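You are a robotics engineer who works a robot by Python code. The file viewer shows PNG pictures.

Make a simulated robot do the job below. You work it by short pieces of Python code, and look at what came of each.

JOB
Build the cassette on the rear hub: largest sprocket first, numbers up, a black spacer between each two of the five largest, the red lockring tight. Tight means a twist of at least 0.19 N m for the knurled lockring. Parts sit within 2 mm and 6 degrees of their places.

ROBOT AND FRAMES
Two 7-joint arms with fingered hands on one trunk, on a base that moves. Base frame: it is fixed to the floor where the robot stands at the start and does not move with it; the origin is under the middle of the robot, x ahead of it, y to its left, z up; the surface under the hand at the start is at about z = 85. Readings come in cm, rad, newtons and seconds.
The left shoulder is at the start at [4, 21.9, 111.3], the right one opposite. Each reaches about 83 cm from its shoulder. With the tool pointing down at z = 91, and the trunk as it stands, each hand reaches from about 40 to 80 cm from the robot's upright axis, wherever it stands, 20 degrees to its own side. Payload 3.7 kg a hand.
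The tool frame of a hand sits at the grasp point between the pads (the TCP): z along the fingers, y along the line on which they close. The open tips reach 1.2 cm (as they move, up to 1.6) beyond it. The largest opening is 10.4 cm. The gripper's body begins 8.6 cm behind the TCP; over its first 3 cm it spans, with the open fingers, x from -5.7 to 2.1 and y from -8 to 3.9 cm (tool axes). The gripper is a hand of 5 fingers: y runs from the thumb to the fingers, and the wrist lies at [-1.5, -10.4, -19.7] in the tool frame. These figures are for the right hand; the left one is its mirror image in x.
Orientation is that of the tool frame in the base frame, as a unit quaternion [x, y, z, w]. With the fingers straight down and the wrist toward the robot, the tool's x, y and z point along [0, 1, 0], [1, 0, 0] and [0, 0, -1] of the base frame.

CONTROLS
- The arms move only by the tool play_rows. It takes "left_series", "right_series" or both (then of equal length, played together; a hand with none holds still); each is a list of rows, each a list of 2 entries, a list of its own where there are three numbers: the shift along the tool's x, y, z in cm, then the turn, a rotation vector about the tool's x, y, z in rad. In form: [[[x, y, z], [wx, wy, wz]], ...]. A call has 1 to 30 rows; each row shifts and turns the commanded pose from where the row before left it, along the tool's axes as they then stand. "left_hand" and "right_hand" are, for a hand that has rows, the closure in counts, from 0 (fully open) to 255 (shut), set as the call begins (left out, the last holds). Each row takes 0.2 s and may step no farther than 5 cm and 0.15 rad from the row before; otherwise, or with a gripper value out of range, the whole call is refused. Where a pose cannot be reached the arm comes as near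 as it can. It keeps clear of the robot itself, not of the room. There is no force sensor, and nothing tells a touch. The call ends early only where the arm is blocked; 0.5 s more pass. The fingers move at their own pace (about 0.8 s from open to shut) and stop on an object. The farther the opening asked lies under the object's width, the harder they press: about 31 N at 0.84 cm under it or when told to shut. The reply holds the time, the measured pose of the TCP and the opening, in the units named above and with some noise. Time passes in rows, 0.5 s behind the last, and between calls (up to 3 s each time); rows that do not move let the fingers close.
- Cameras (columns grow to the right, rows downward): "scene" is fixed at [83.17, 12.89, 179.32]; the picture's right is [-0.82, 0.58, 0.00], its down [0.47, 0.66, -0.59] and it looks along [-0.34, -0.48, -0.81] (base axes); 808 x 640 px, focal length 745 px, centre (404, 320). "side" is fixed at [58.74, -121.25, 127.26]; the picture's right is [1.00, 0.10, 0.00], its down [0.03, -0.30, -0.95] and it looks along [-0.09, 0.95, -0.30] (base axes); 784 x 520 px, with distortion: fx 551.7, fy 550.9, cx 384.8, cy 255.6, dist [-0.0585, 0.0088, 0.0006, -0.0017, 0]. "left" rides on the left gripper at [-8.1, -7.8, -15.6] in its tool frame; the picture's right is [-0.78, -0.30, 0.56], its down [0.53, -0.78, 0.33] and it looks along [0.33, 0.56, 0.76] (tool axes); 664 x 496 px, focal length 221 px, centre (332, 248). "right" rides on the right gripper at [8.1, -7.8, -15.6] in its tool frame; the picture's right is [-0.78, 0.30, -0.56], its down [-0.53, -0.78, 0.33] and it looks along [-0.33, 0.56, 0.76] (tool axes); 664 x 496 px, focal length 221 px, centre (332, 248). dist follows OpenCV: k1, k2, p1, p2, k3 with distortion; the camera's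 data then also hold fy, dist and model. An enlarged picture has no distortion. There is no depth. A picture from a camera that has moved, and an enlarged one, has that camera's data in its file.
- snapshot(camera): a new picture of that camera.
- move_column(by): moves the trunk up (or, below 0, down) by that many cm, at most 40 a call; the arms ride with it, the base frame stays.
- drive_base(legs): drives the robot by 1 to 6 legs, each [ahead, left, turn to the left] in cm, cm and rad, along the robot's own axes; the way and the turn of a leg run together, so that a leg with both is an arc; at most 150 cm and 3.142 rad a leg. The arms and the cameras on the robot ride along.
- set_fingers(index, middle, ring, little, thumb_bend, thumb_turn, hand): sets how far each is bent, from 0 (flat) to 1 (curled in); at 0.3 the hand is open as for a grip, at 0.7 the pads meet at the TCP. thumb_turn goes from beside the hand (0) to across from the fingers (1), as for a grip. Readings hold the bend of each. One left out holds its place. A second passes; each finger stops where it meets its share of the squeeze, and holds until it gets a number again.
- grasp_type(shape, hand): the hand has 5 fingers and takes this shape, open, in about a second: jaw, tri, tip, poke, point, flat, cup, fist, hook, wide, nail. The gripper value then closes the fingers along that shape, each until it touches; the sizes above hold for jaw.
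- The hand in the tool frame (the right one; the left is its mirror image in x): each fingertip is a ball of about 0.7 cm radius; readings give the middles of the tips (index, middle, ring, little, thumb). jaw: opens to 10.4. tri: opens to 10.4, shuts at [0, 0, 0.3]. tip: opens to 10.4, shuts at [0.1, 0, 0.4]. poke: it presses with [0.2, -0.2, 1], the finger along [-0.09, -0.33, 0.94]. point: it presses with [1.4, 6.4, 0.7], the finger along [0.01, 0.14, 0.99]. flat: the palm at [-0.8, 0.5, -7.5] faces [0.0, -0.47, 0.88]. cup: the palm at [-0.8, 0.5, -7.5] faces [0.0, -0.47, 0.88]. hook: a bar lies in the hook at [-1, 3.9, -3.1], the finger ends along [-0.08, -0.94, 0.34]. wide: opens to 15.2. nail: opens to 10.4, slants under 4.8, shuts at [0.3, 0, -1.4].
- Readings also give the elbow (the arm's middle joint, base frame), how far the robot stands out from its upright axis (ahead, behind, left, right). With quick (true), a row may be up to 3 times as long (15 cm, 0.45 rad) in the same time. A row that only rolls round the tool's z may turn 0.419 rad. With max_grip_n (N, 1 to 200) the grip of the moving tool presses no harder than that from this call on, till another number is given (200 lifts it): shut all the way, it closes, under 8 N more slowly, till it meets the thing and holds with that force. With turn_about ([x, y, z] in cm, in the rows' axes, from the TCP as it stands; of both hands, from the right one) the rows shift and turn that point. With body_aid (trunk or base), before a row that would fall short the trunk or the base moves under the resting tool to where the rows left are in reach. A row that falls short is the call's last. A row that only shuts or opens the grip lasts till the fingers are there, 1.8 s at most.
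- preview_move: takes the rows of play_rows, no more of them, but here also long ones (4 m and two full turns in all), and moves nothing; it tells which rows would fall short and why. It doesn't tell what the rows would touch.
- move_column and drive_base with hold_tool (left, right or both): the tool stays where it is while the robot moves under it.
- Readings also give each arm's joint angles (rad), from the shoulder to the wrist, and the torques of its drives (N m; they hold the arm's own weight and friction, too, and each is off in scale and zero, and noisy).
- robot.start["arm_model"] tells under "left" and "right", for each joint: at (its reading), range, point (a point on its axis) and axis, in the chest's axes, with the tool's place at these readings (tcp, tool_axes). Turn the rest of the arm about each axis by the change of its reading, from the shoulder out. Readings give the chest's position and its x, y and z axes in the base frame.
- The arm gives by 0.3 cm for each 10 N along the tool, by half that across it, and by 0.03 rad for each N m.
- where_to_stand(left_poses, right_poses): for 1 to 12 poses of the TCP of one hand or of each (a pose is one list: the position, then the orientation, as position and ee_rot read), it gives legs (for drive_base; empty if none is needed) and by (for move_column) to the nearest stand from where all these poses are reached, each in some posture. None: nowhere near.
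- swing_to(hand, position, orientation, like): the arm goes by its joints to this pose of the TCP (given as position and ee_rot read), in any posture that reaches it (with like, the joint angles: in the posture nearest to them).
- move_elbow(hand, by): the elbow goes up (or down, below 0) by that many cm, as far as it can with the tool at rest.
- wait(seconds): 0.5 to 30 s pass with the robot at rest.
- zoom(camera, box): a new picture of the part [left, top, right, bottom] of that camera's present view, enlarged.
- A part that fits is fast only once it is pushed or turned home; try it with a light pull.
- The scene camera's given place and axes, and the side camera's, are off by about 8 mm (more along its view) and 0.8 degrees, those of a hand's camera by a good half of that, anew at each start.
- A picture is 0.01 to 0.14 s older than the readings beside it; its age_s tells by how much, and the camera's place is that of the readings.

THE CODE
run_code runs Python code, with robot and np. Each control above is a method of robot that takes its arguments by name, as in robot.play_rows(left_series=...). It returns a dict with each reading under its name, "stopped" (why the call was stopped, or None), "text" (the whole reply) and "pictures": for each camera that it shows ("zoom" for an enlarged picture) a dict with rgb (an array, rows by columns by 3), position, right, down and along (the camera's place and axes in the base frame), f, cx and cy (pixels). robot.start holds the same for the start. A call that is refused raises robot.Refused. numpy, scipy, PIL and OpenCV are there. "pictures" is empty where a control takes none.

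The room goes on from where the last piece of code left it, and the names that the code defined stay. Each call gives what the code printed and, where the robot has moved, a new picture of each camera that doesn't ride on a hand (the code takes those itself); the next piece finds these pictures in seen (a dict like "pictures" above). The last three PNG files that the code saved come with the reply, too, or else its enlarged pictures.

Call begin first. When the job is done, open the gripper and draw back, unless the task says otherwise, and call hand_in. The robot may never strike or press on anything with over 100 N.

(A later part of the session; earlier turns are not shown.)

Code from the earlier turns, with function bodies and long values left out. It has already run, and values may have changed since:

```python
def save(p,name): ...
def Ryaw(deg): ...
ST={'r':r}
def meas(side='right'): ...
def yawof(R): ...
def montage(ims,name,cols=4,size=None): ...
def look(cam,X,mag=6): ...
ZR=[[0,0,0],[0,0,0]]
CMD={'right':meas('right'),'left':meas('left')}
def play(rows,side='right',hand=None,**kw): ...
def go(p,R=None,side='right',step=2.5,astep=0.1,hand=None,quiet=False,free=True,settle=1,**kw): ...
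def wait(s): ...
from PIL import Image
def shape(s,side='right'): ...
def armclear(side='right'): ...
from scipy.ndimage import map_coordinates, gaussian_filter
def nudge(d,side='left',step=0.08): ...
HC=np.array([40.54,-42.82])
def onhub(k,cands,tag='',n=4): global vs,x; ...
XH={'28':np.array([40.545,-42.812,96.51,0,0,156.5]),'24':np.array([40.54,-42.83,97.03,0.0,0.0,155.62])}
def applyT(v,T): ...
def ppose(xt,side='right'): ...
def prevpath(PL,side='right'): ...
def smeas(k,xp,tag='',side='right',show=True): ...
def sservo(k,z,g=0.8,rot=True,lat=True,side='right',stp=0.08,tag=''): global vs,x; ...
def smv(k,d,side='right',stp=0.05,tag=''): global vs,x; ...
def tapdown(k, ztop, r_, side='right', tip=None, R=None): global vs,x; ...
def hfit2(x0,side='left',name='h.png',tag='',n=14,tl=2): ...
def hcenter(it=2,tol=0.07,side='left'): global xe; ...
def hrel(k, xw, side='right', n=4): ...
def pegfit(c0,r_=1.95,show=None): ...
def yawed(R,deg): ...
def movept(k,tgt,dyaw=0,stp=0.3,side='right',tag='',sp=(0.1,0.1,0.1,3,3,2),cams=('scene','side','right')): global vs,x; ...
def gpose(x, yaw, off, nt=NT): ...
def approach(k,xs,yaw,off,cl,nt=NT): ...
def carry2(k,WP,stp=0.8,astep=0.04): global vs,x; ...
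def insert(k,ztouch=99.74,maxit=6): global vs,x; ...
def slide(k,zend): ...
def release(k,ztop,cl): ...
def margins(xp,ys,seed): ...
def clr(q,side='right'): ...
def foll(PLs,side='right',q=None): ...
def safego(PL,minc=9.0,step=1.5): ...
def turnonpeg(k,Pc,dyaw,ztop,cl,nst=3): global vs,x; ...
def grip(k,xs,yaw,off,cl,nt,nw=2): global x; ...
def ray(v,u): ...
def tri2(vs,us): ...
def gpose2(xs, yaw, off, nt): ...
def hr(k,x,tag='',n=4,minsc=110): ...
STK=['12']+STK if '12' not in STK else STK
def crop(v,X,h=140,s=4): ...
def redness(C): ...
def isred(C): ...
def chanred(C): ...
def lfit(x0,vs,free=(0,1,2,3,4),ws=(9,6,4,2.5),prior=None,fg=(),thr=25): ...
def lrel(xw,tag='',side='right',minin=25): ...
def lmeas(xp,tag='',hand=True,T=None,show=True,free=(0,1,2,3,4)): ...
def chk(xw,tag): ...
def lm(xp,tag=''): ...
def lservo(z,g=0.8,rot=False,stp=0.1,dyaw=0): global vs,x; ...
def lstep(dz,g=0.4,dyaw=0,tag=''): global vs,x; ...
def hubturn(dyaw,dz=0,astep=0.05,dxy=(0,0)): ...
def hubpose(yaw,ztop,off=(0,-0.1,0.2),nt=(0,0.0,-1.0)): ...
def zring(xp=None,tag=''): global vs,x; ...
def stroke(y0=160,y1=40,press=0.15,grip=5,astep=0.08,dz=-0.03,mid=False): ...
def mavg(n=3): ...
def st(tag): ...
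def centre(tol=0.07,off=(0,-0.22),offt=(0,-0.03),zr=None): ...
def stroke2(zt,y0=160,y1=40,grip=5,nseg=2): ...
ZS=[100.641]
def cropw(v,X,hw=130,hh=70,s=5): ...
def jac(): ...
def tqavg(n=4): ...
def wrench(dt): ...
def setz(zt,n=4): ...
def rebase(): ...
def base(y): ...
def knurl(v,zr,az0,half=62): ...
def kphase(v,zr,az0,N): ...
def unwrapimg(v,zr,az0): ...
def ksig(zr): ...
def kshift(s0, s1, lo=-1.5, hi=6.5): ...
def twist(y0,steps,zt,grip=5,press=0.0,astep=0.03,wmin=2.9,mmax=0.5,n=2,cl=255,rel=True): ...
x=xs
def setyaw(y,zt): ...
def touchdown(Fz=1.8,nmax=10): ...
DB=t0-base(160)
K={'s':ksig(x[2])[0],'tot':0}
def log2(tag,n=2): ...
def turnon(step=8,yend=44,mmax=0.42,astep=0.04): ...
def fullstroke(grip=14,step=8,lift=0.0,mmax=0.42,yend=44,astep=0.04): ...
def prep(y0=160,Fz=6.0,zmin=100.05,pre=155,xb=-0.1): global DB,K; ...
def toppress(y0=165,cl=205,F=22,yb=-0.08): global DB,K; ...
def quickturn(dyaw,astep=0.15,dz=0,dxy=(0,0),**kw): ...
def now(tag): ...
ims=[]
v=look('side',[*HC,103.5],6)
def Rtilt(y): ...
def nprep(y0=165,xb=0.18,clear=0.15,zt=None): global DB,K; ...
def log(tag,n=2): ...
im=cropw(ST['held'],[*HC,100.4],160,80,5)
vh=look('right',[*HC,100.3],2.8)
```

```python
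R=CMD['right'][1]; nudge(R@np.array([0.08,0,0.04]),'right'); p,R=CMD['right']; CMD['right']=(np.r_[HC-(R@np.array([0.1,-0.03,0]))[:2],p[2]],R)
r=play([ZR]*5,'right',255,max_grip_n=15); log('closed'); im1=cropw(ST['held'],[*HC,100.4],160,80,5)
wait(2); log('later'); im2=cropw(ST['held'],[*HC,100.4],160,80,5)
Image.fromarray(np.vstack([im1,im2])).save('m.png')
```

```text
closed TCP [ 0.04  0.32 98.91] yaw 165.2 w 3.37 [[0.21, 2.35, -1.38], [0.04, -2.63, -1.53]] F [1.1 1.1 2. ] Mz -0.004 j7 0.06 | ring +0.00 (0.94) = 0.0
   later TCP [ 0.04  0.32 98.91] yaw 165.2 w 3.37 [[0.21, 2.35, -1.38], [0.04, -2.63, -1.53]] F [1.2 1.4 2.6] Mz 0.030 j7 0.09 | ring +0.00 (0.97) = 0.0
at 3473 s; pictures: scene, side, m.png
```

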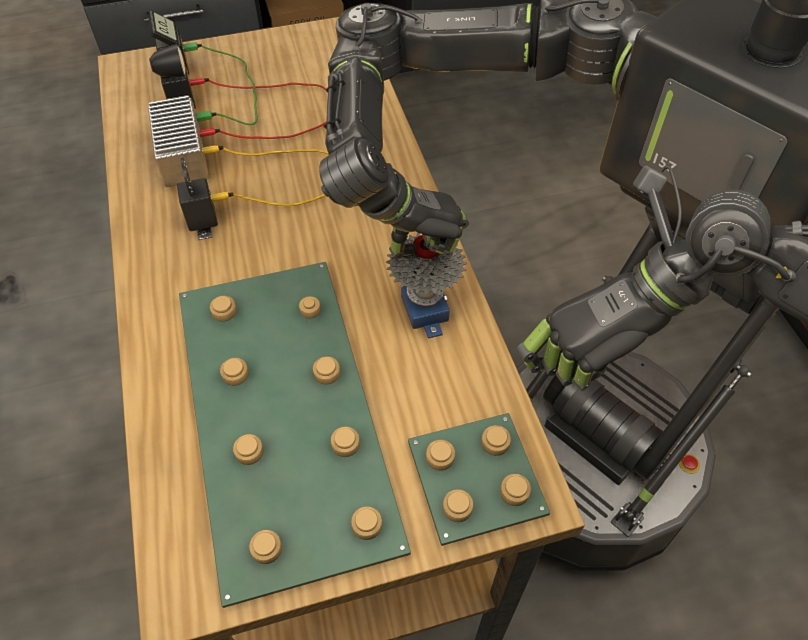

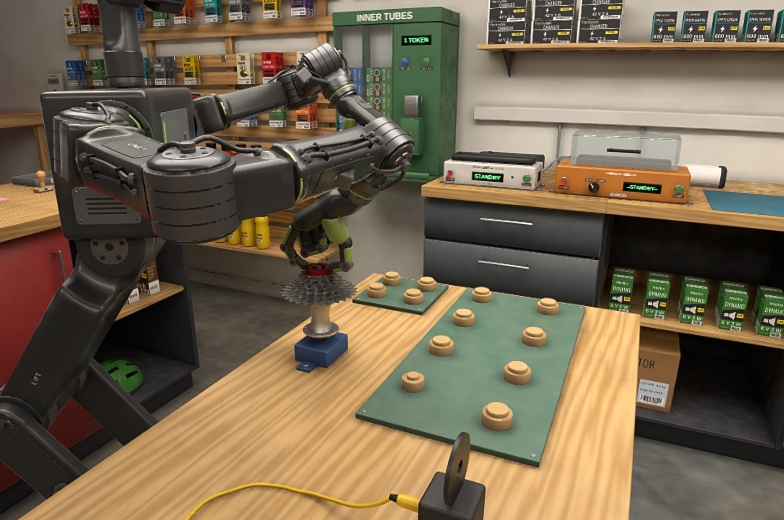

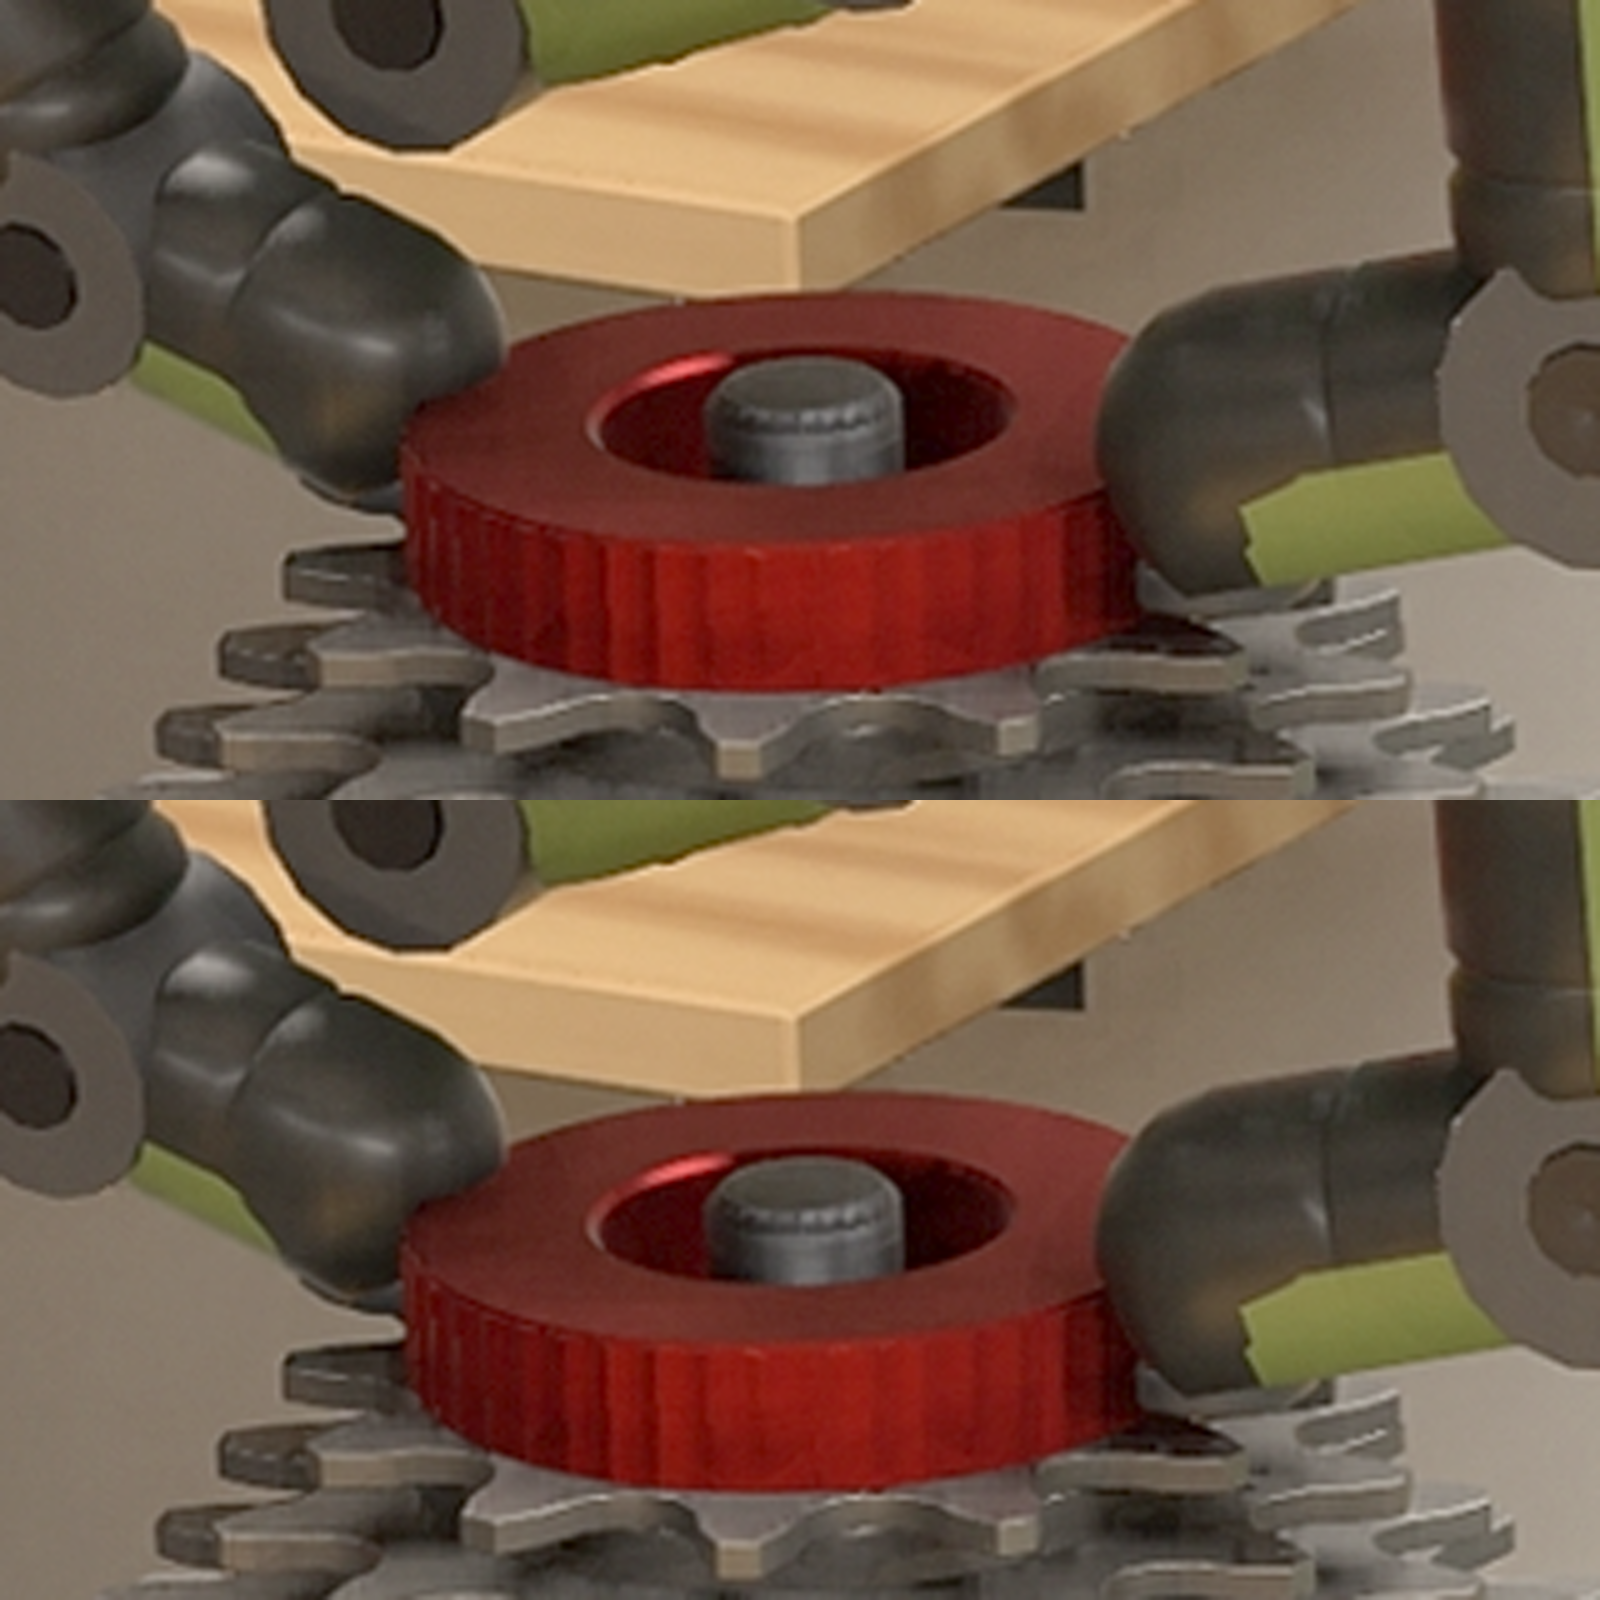

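```python
def now(tag):
    r=ST['r']; t=np.array(r['right_joint torques']); w=wrench(t-base(yawof(CMD['right'][1]))-DB); pm,Rm=meas('right')
    print('  ',tag,'F',w[:3].round(1),'Mz %.3f'%w[5],'j7 %.2f'%t[6]); return t,w,pm
def steps(n,d=4,astep=0.075,mmax=0.45):
    for i in range(n):
        quickturn(-d,astep); now('at once'); t,w,pm=log('%d'%(d*i+d))
        if ST['r']['right_width']<2.9 or w[5]>mmax or np.linalg.norm(w[:3])>10: print('stop'); break
    return t,w
t,w=steps(7)
Image.fromarray(cropw(ST['held'],[*HC,100.4],160,80,5)).save('m.png')
```

```text
at once F [1.1 1.6 1. ] Mz 0.183 j7 0.22
   4 TCP [ 0.03  0.23 98.9 ] yaw 161.3 w 3.36 [[0.21, 2.41, -1.3], [-0.13, -2.61, -1.43]] F [0.5 1.4 1.5] Mz 0.146 j7 0.17 | ring +0.25 (0.95) = 0.2
   at once F [0.9 0.5 0.9] Mz 0.254 j7 0.26
   8 TCP [ 0.16  0.23 98.99] yaw 157.8 w 3.36 [[0.33, 2.38, -1.25], [-0.21, -2.57, -1.33]] F [1.  0.3 0.8] Mz 0.301 j7 0.30 | ring +0.00 (0.93) = 0.2
   at once F [3.3 0.5 2. ] Mz 0.284 j7 0.36
   12 TCP [ 0.08  0.41 98.96] yaw 153.5 w 3.37 [[0.19, 2.43, -1.38], [0.14, -2.61, -1.38]] F [4.1 0.8 1.9] Mz 0.234 j7 0.35 | ring +0.00 (0.93) = 0.2
   at once F [6.3 1.8 1.6] Mz 0.208 j7 0.43
   16 TCP [ 0.03  0.56 98.93] yaw 149.6 w 3.35 [[0.19, 2.3, -1.43], [-0.03, -2.57, -1.41]] F [6.5 1.7 2. ] Mz 0.270 j7 0.48 | ring +0.00 (0.96) = 0.2
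   at once F [5.8 0.4 1.9] Mz 0.208 j7 0.39
   20 TCP [ 0.27  0.42 98.96] yaw 145.2 w 3.34 [[0.19, 2.3, -1.43], [0.2, -2.54, -1.41]] F [4.8 0.5 2.6] Mz 0.241 j7 0.38 | ring +0.00 (0.96) = 0.2
   at once F [ 3.5 -0.1  2.4] Mz 0.293 j7 0.36
   24 TCP [ 0.2   0.32 99.07] yaw 141.7 w 3.35 [[0.19, 2.3, -1.43], [0.38, -2.65, -1.42]] F [ 2.4 -0.1  2.7] Mz 0.213 j7 0.26 | ring +0.00 (0.90) = 0.2
   at once F [1.4 0.  2.5] Mz 0.387 j7 0.36
   28 TCP [ 0.16  0.23 98.95] yaw 137.4 w 3.37 [[0.16, 2.41, -1.47], [0.22, -2.67, -1.51]] F [1.8 0.1 2.7] Mz 0.316 j7 0.32 | ring +0.00 (0.64) = 0.2
at 3484 s; pictures: scene, side, m.png
```

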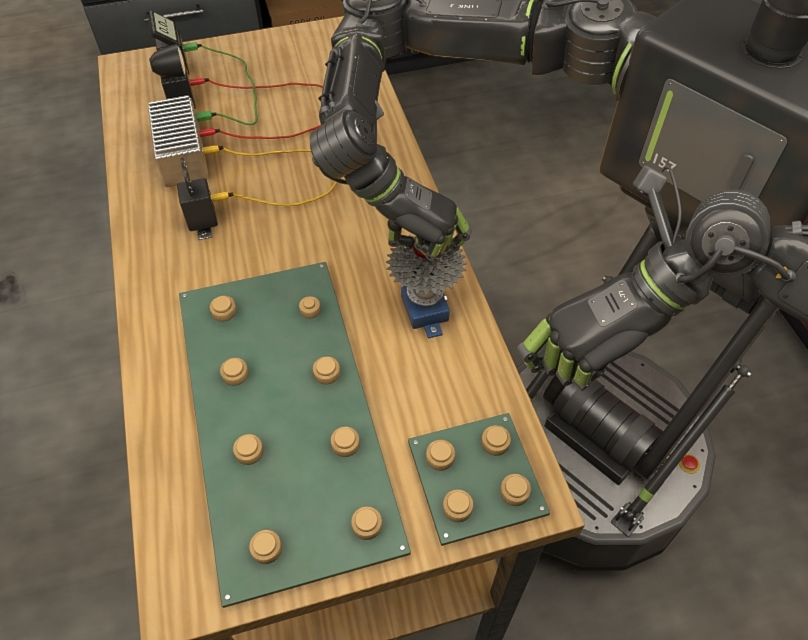

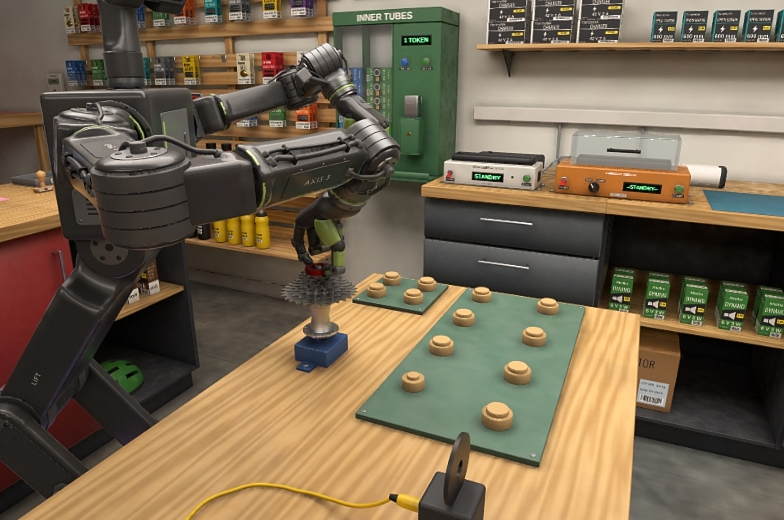

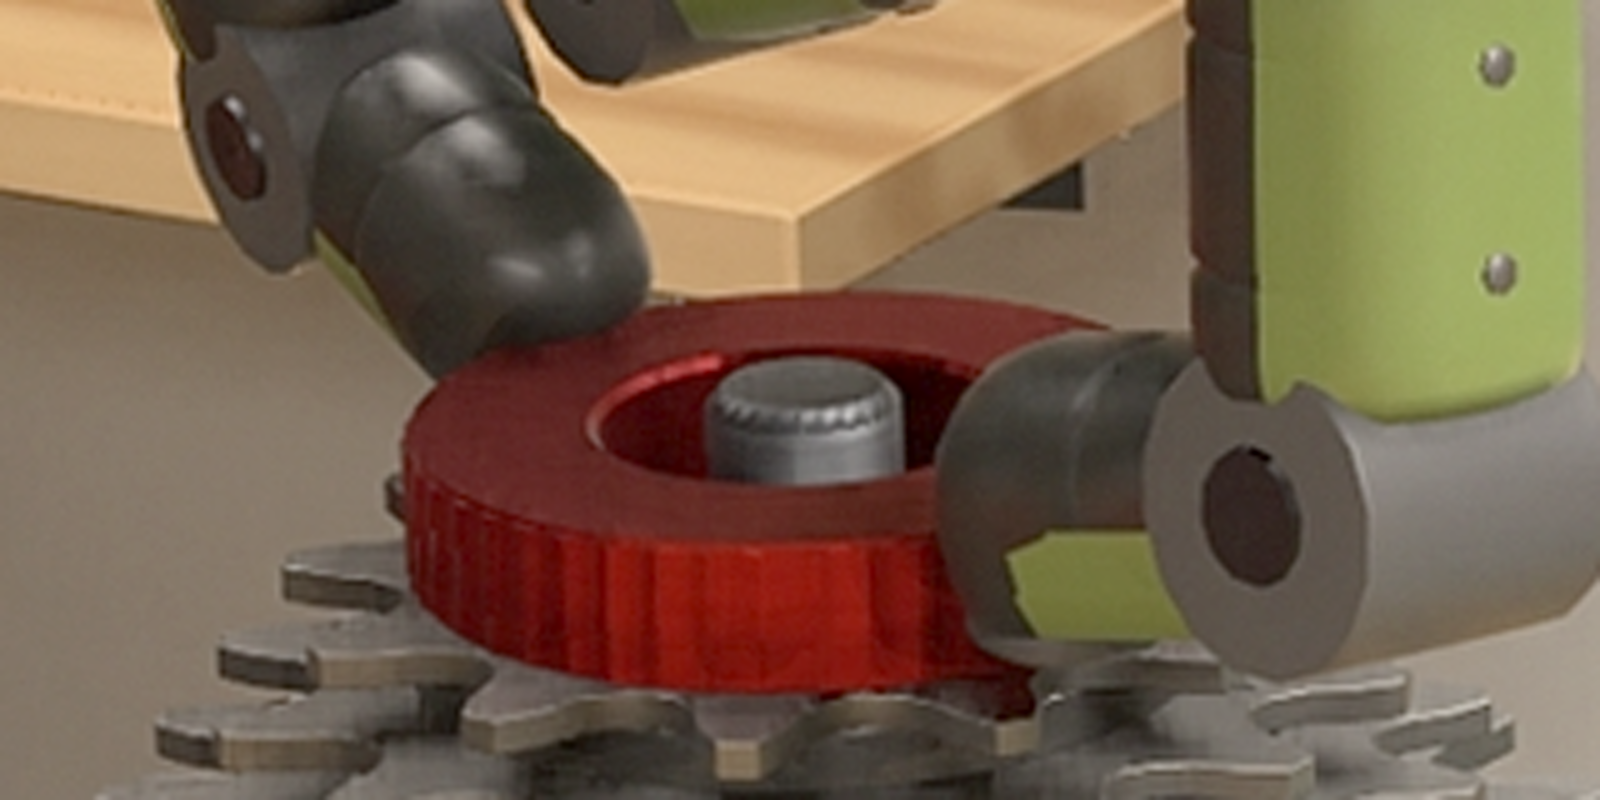

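```python
t1=tqavg(4); r=play([ZR]*3,'right',135,max_grip_n=200); t2=tqavg(4); print('by release',wrench(t1-t2).round(3),(t1-t2).round(2))
nprep(170,xb=0.1,clear=0.15)
s_before=K['s'].copy()
r=play([ZR]*5,'right',255,max_grip_n=20); t,w,pm=log('closed')
if ST['r']['right_width']>3.0 and np.linalg.norm(w[:3])<8: t,w=steps(4,mmax=0.45)
im1=cropw(ST['held'],[*HC,100.4],160,80,5)
t1=tqavg(3); r=play([ZR]*3,'right',135,max_grip_n=200); t2=tqavg(3); print('by release',wrench(t1-t2).round(3)); log('open')
im2=cropw(ST['held'],[*HC,100.4],160,80,5)
Image.fromarray(np.vstack([im1,im2])).save('m.png')
```

```text
by release [ 1.822 -0.192  2.403  0.004 -0.     0.325] [-1.08  0.8  -0.94 -0.18 -0.27 -0.21  0.3 ]
   centred [ 0.13 -0.29  0.32] TCP [ -0.05   0.24 100.8 ] yaw 170.2 it 1
      cmd z 99.42 [ 0.1 -0.2 -0.2]
      cmd z 99.34 [ 0.1  0.  -0.1]
      cmd z 99.26 [-0.1  0.1  0.4]
      cmd z 99.18 [ 0.1 -0.2 -0.1]
      cmd z 99.10 [ 0.1 -0.  -0.5]
      cmd z 99.02 [0.  0.1 0.1]
      cmd z 98.94 [ 0.  -0.1 -0.2]
      cmd z 98.86 [0.1 0.1 0.4]
      cmd z 98.78 [-0.  -0.4  1.8]
   ready TCP [-0.02  0.11 98.87] yaw 170.2 w 4.25 [[0.04, 2.87, -1.38], [0.15, -2.88, -1.49]] F [0.1 0.1 0. ] Mz -0.012 j7 0.04 | ring +0.00 (0.95) = 0.0
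   closed TCP [-0.04  0.17 99.  ] yaw 170.2 w 3.42 [[0.26, 2.36, -1.44], [0.18, -2.54, -1.53]] F [1.5 0.1 1.7] Mz -0.007 j7 0.08 | ring +0.00 (0.95) = 0.0
   at once F [0.6 0.1 0.9] Mz 0.159 j7 0.18
   4 TCP [ 0.04  0.11 99.03] yaw 166.4 w 3.40 [[0.29, 2.46, -1.35], [0.0, -2.54, -1.36]] F [-0.5 -0.5  0.5] Mz 0.130 j7 0.11 | ring +0.00 (0.94) = 0.0
   at once F [-1.4 -1.2  0.4] Mz 0.303 j7 0.21
   8 TCP [ 0.04  0.09 99.04] yaw 163.4 w 3.38 [[0.47, 2.36, -1.37], [-0.13, -2.63, -1.48]] F [-1.2 -0.9  0.3] Mz 0.429 j7 0.32 | ring +0.00 (0.94) = 0.0
   at once F [-1.6 -1.3  2.1] Mz 0.623 j7 0.44
   12 TCP [-0.04  0.1  98.89] yaw 159.1 w 3.38 [[0.32, 2.4, -1.22], [0.08, -2.6, -1.48]] F [-2.  -0.6  3. ] Mz 0.606 j7 0.42 | ring +0.00 (0.95) = 0.0
stop
by release [-3.52   0.806  3.041  0.038 -0.     0.595]
   open TCP [ 0.02  0.18 98.98] yaw 158.0 w 4.86 [[0.12, 3.24, -1.33], [0.11, -3.27, -1.35]] F [-0.  -0.1  0. ] Mz -0.029 j7 0.01 | ring +0.00 (0.95) = 0.0
at 3529 s; pictures: scene, side, m.png
```

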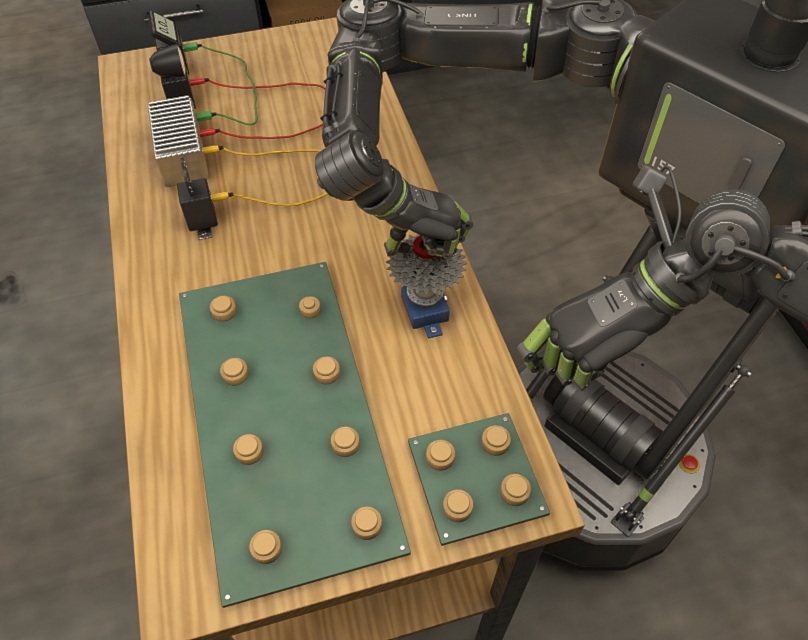

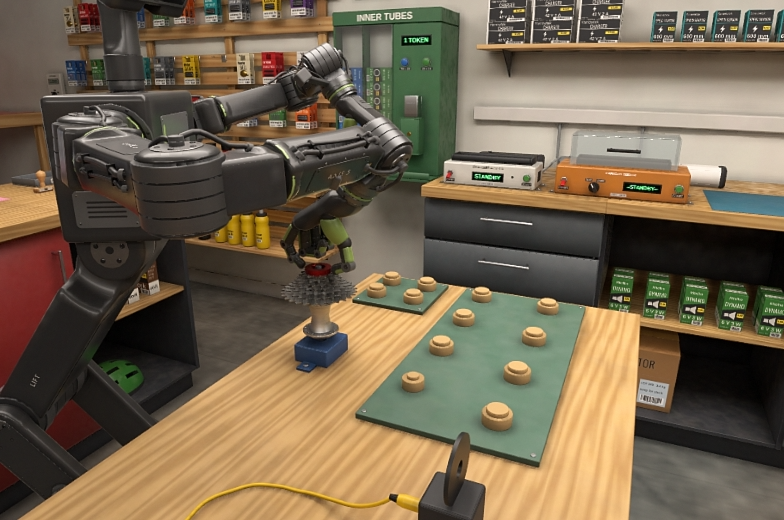

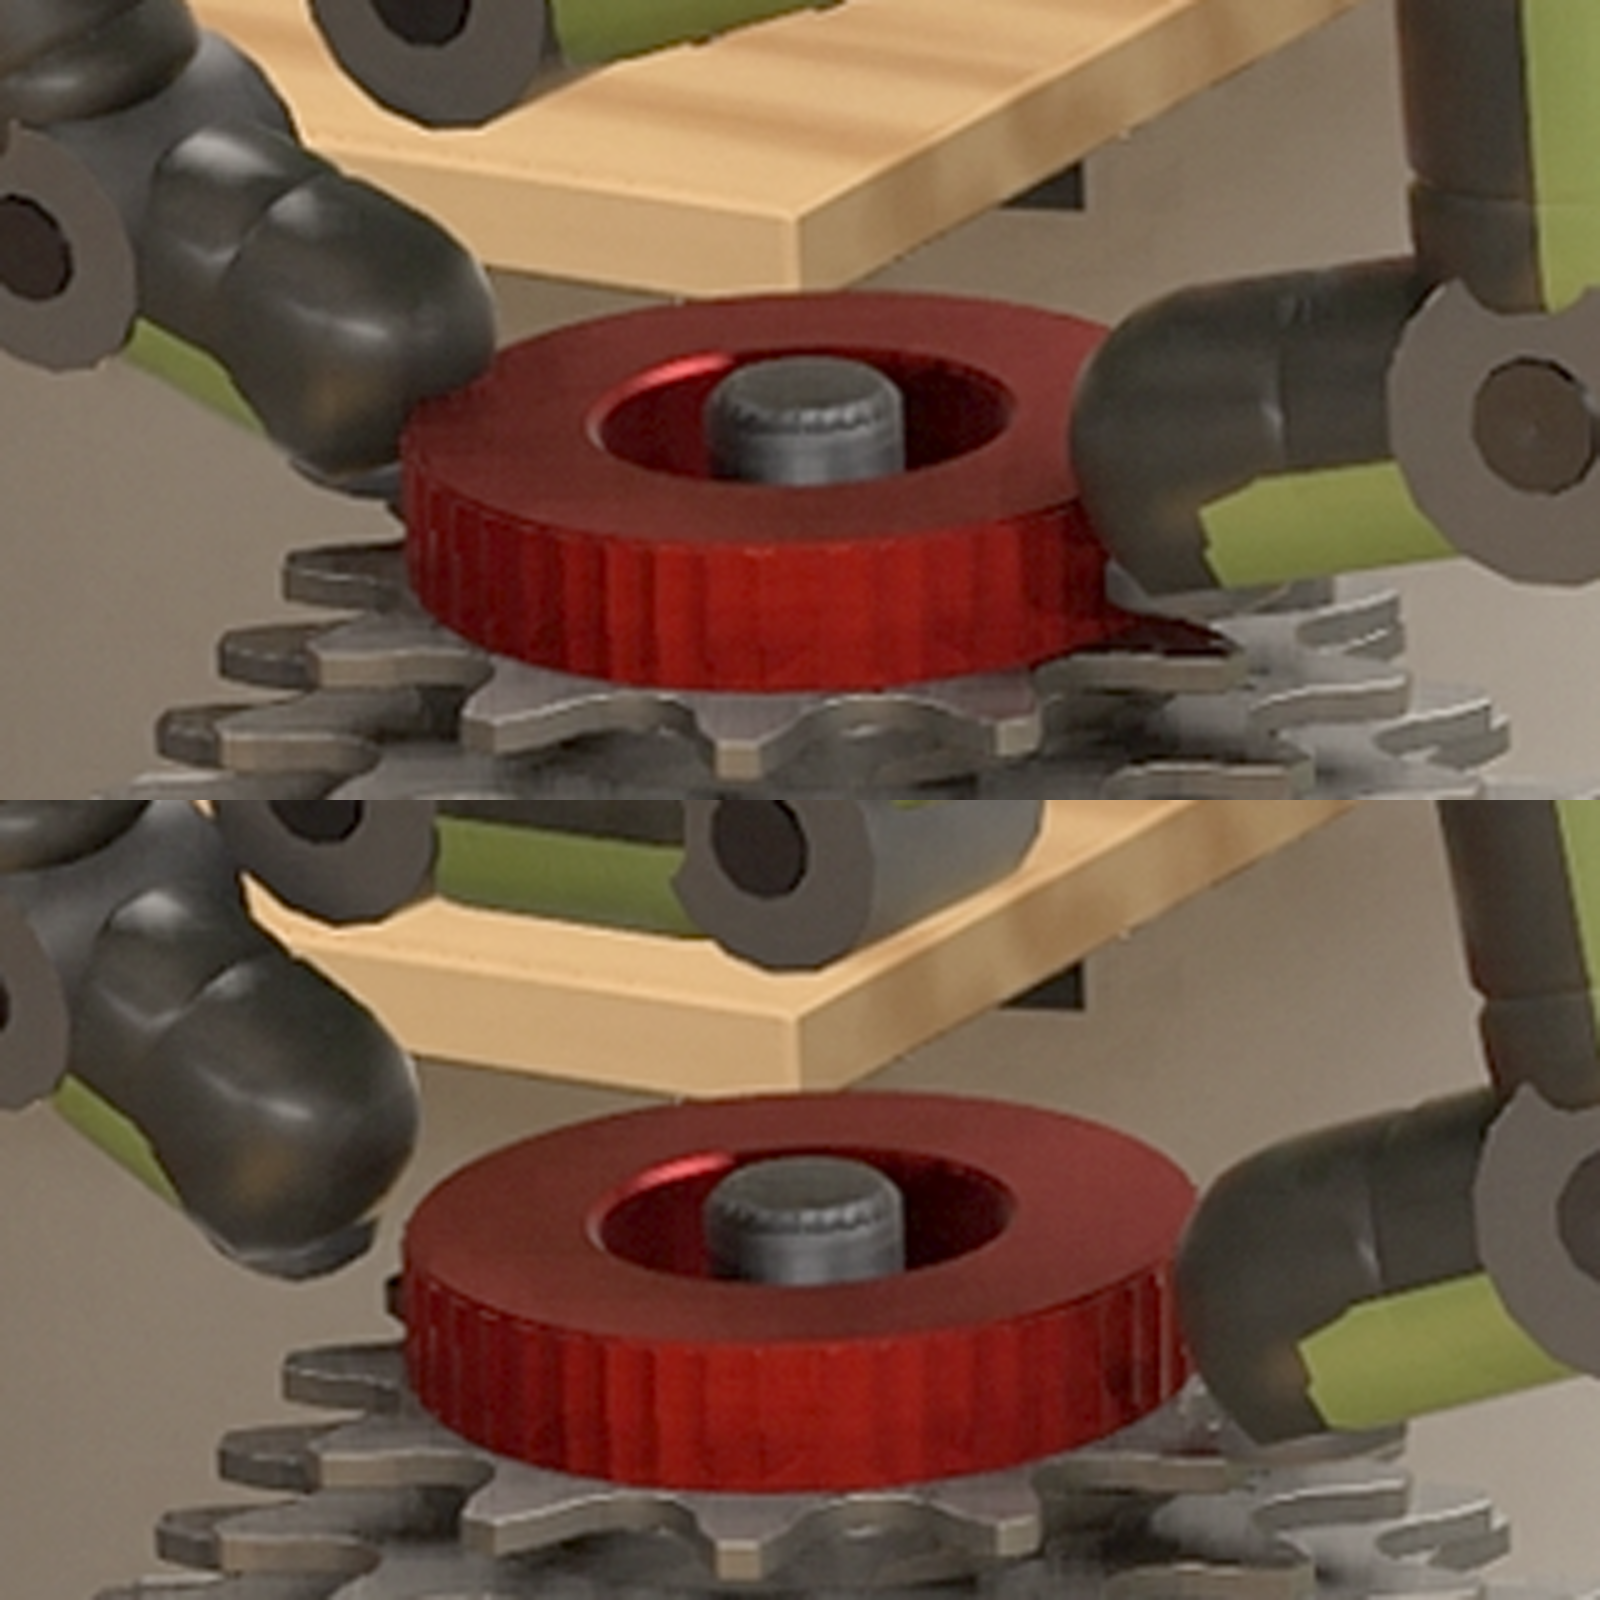

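```python
nudge([0,0,7.0],'right',step=0.6); print(rebase())
hubturn(110-yawof(CMD['right'][1]),2.0,astep=0.1)
go([52,-55,112],Ryaw(75),step=1.5,astep=0.08); print(armclear())
shape('jaw'); play([ZR]*4,'right',0,max_grip_n=200)
CMD['left']=meas('left'); shape('jaw','left'); play([ZR]*4,'left',0,max_grip_n=200)
wait(3)
zring(tag='lockring'); xs=x.copy()
for k in STK: onhub(k,[XH[k]],k,n=3)
x=xs
v1=look('scene',[*HC,98],6); v2=look('side',[*HC,98],6)
montage([v1['rgb'],v2['rgb']],'m.png',cols=2)
a=robot.start['pictures']; s1=robot.snapshot(camera='scene')['pictures']['scene']['rgb']; s2=robot.snapshot(camera='side')['pictures']['side']['rgb']
montage([a['scene']['rgb'],s1,a['side']['rgb'],s2],'m2.png',cols=2)
print(ST['r']['left_position'],ST['r']['left_width'],ST['r']['right_position'],ST['r']['right_width'])
```

```text
[ 0.032  0.309 -0.212]
go right [ 52. -55. 112.] yaw 75.0 err [-0.07 -0.25 -0.26] [-0.14 -0.21  0.3 ] q [ 1.85  1.26 -1.44  1.46  2.12 -1.54 -0.83]
([34.4, 37.4], [24.63, -73.58, 120.94])
lockring off [ 0.01  -0.006] z 100.339 tilt [0.6 0.1] [113, 98] | z only 100.345
Traceback (most recent call last):
  File "code273", line 5, in onhub
    b=gsearch(k,np.array(x0,float),vs,sp=(0.04,0.04,0.15,2,2,1),n=n); xx=np.array([a for a in b if np.size(a)==6][0] if isinstance(b,tuple) else b); res.append((score(k,xx,vs),xx))
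                                                                                                                                                                 ~~~~~^^^^^^^^^
  File "code32", line 6, in score
    X,Nn,T,G=place(MOD[k],x);s=0
             ~~~~~^^^^^^^^^^
  File "code16", line 83, in place
    t,R=PR(x);return M[0]@R.T+t,M[1]@R.T,M[2]@R.T,M[3]
        ~~^^^
  File "code16", line 59, in PR
    return np.array(x[:3]),Rot.from_rotvec(np.radians([x[3],x[4],0])).as_matrix()@Rot.from_euler('z',x[5],degrees=True).as_matrix()
                    ~^^^^
IndexError: too many indices for array: array is 0-dimensional, but 1 were indexed
at 3552 s; pictures: scene, side, 6477_zoom.png, 6478_zoom.png, 6479_zoom.png
```

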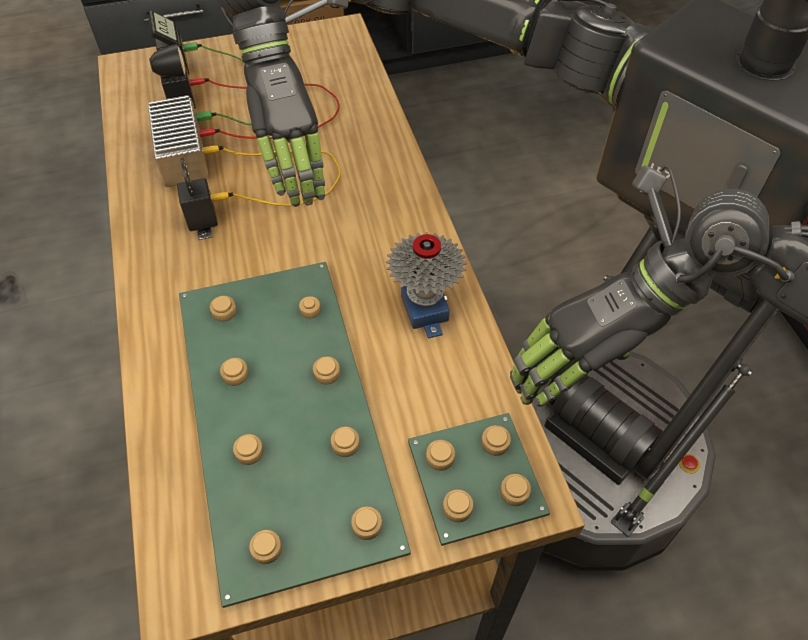

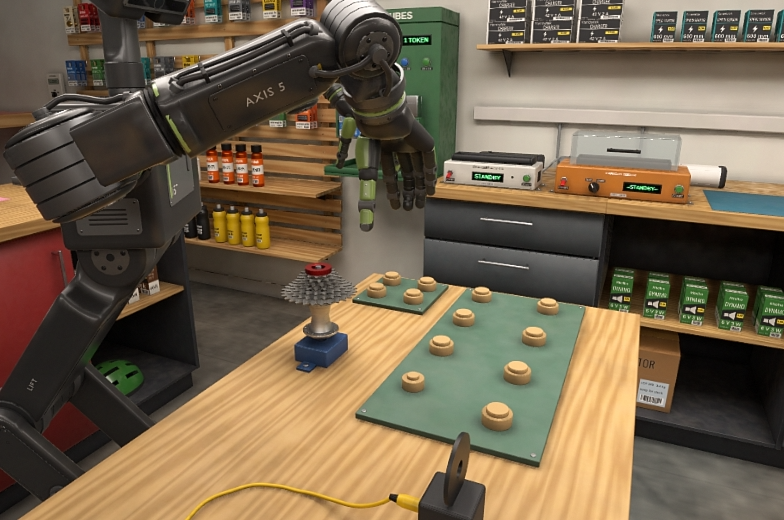

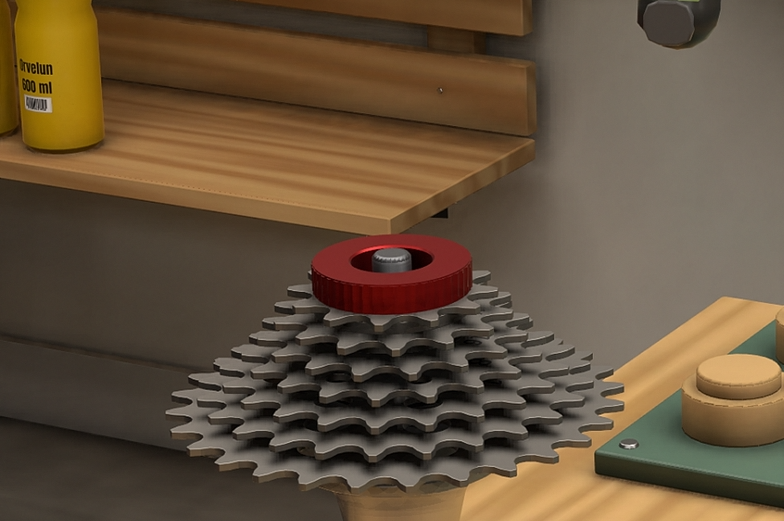

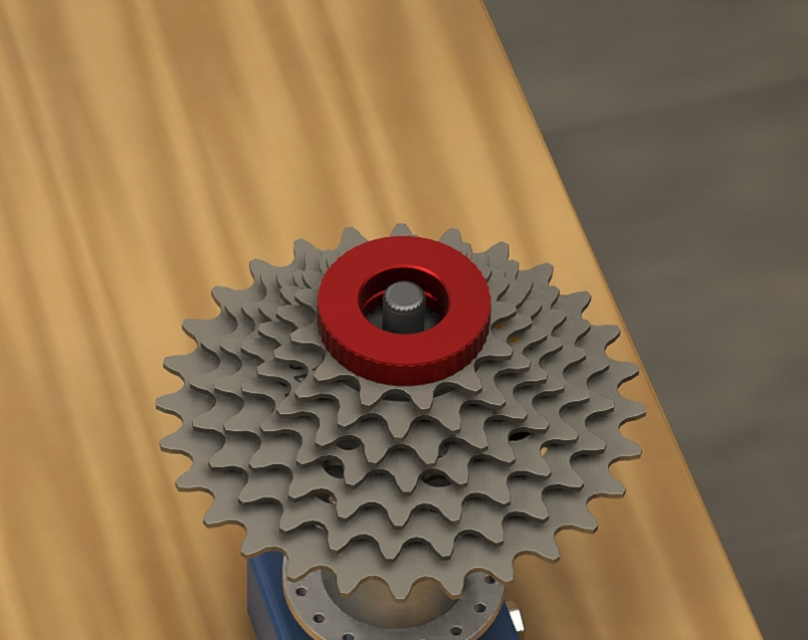

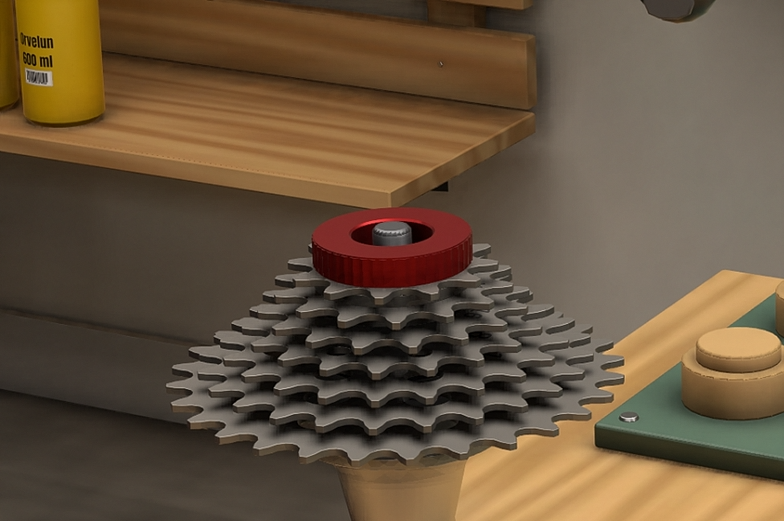

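```python
print(meas('right')[0], ST['r']['clock'])
save(look('side',[*HC,98],6),'m.png')
```

```text
[ 52.05 -55.1  112.02] 3551.7
at 3552 s; pictures: m.png
```

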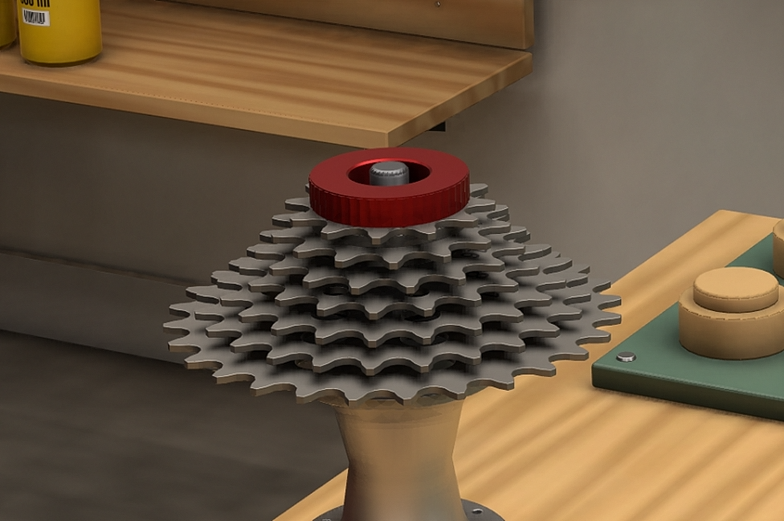

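```python
def prep(p):
    if '_sm' not in p: p['_sm']=gaussian_filter(p['rgb'].astype(np.float32),(0.7,0.7,0))
    return p['_sm']
zring(np.r_[HC,100.34,0,0,0],tag='lockring'); xs=x.copy()
for k in STK: onhub(k,[XH[k]],k,n=3)
x=xs
a=robot.start['pictures']; s1=robot.snapshot(camera='scene')['pictures']['scene']['rgb']; s2=robot.snapshot(camera='side')['pictures']['side']['rgb']
montage([a['scene']['rgb'],s1,a['side']['rgb'],s2],'m.png',cols=2)
print(ST['r']['left_position'],ST['r']['left_width'],ST['r']['right_position'],ST['r']['right_width'])
```

```text
lockring off [ 0.013 -0.006] z 100.339 tilt [0.6 0.1] [115, 104] | z only 100.344
12 [ 40.55 -42.81  99.52   0.12   0.05 154.57] sc 176
14 [ 40.55 -42.81  99.     0.1    0.07 154.59] sc 219
16 [ 40.55 -42.81  98.48   0.04   0.04 154.61] sc 307
18 [ 40.54 -42.8   97.99   0.11   0.12 155.24] sc 395
21 [ 40.54 -42.79  97.49   0.11   0.08 155.55] sc 486
24 [ 40.54 -42.79  97.     0.17   0.06 155.5 ] sc 486
28 [ 40.54 -42.8   96.51   0.05   0.05 156.52] sc 663
[44.09, -12.17, 110.95] 10.12 [52.05, -55.1, 112.02] 9.82
at 3552 s; pictures: m.png
```

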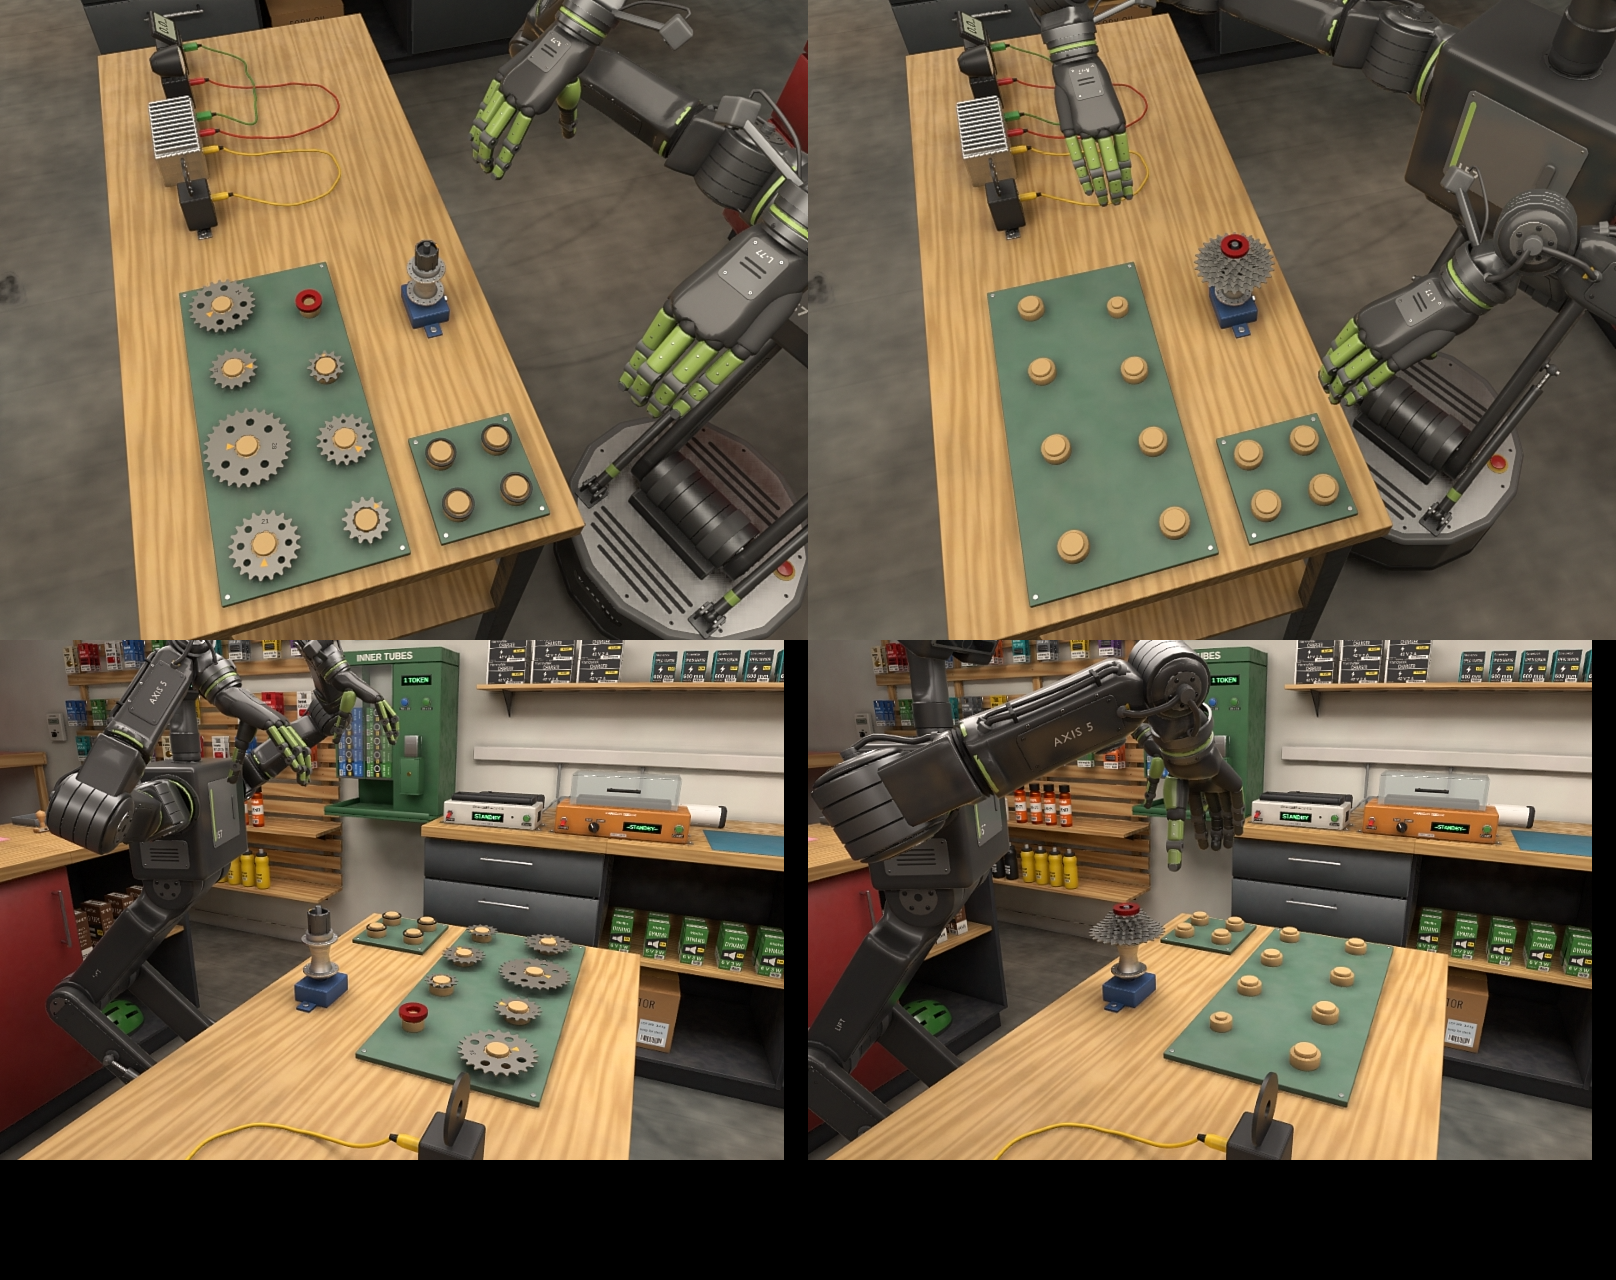

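```python
rebase(); print(prevpath([(np.array([58,-62,117.]),Ryaw(55))])[:200])
go([58,-62,117],Ryaw(55),step=1.5,astep=0.06); wait(2); print(armclear())
zring(np.r_[HC,100.34,0,0,0],tag='lockring')
montage([look('scene',[*HC,98],6)['rgb'],look('side',[*HC,98],6)['rgb']],'m.png',cols=2)
```

```text
every row is in reach
right fingertips at the last pose, as now bent (base frame): [[60.8, -57.1, 116.7], [62.3, -57.9, 116.6], [63.7, -58.8, 117.0], [64.7, -60.1, 118.9], [54.6, -66.9, 116.9]]
go right [ 58. -62. 117.] yaw 55.0 err [-0.14 -0.09  0.13] [ 0.18  0.18 -0.28] q [ 1.95  1.14 -1.41  1.07  1.94 -1.62 -0.73]
([33.9, 39.0], [27.23, -71.82, 122.61])
lockring off [ 0.012 -0.007] z 100.339 tilt [0.6 0.1] [115, 105] | z only 100.344
at 3557 s; pictures: scene, side, m.png
```

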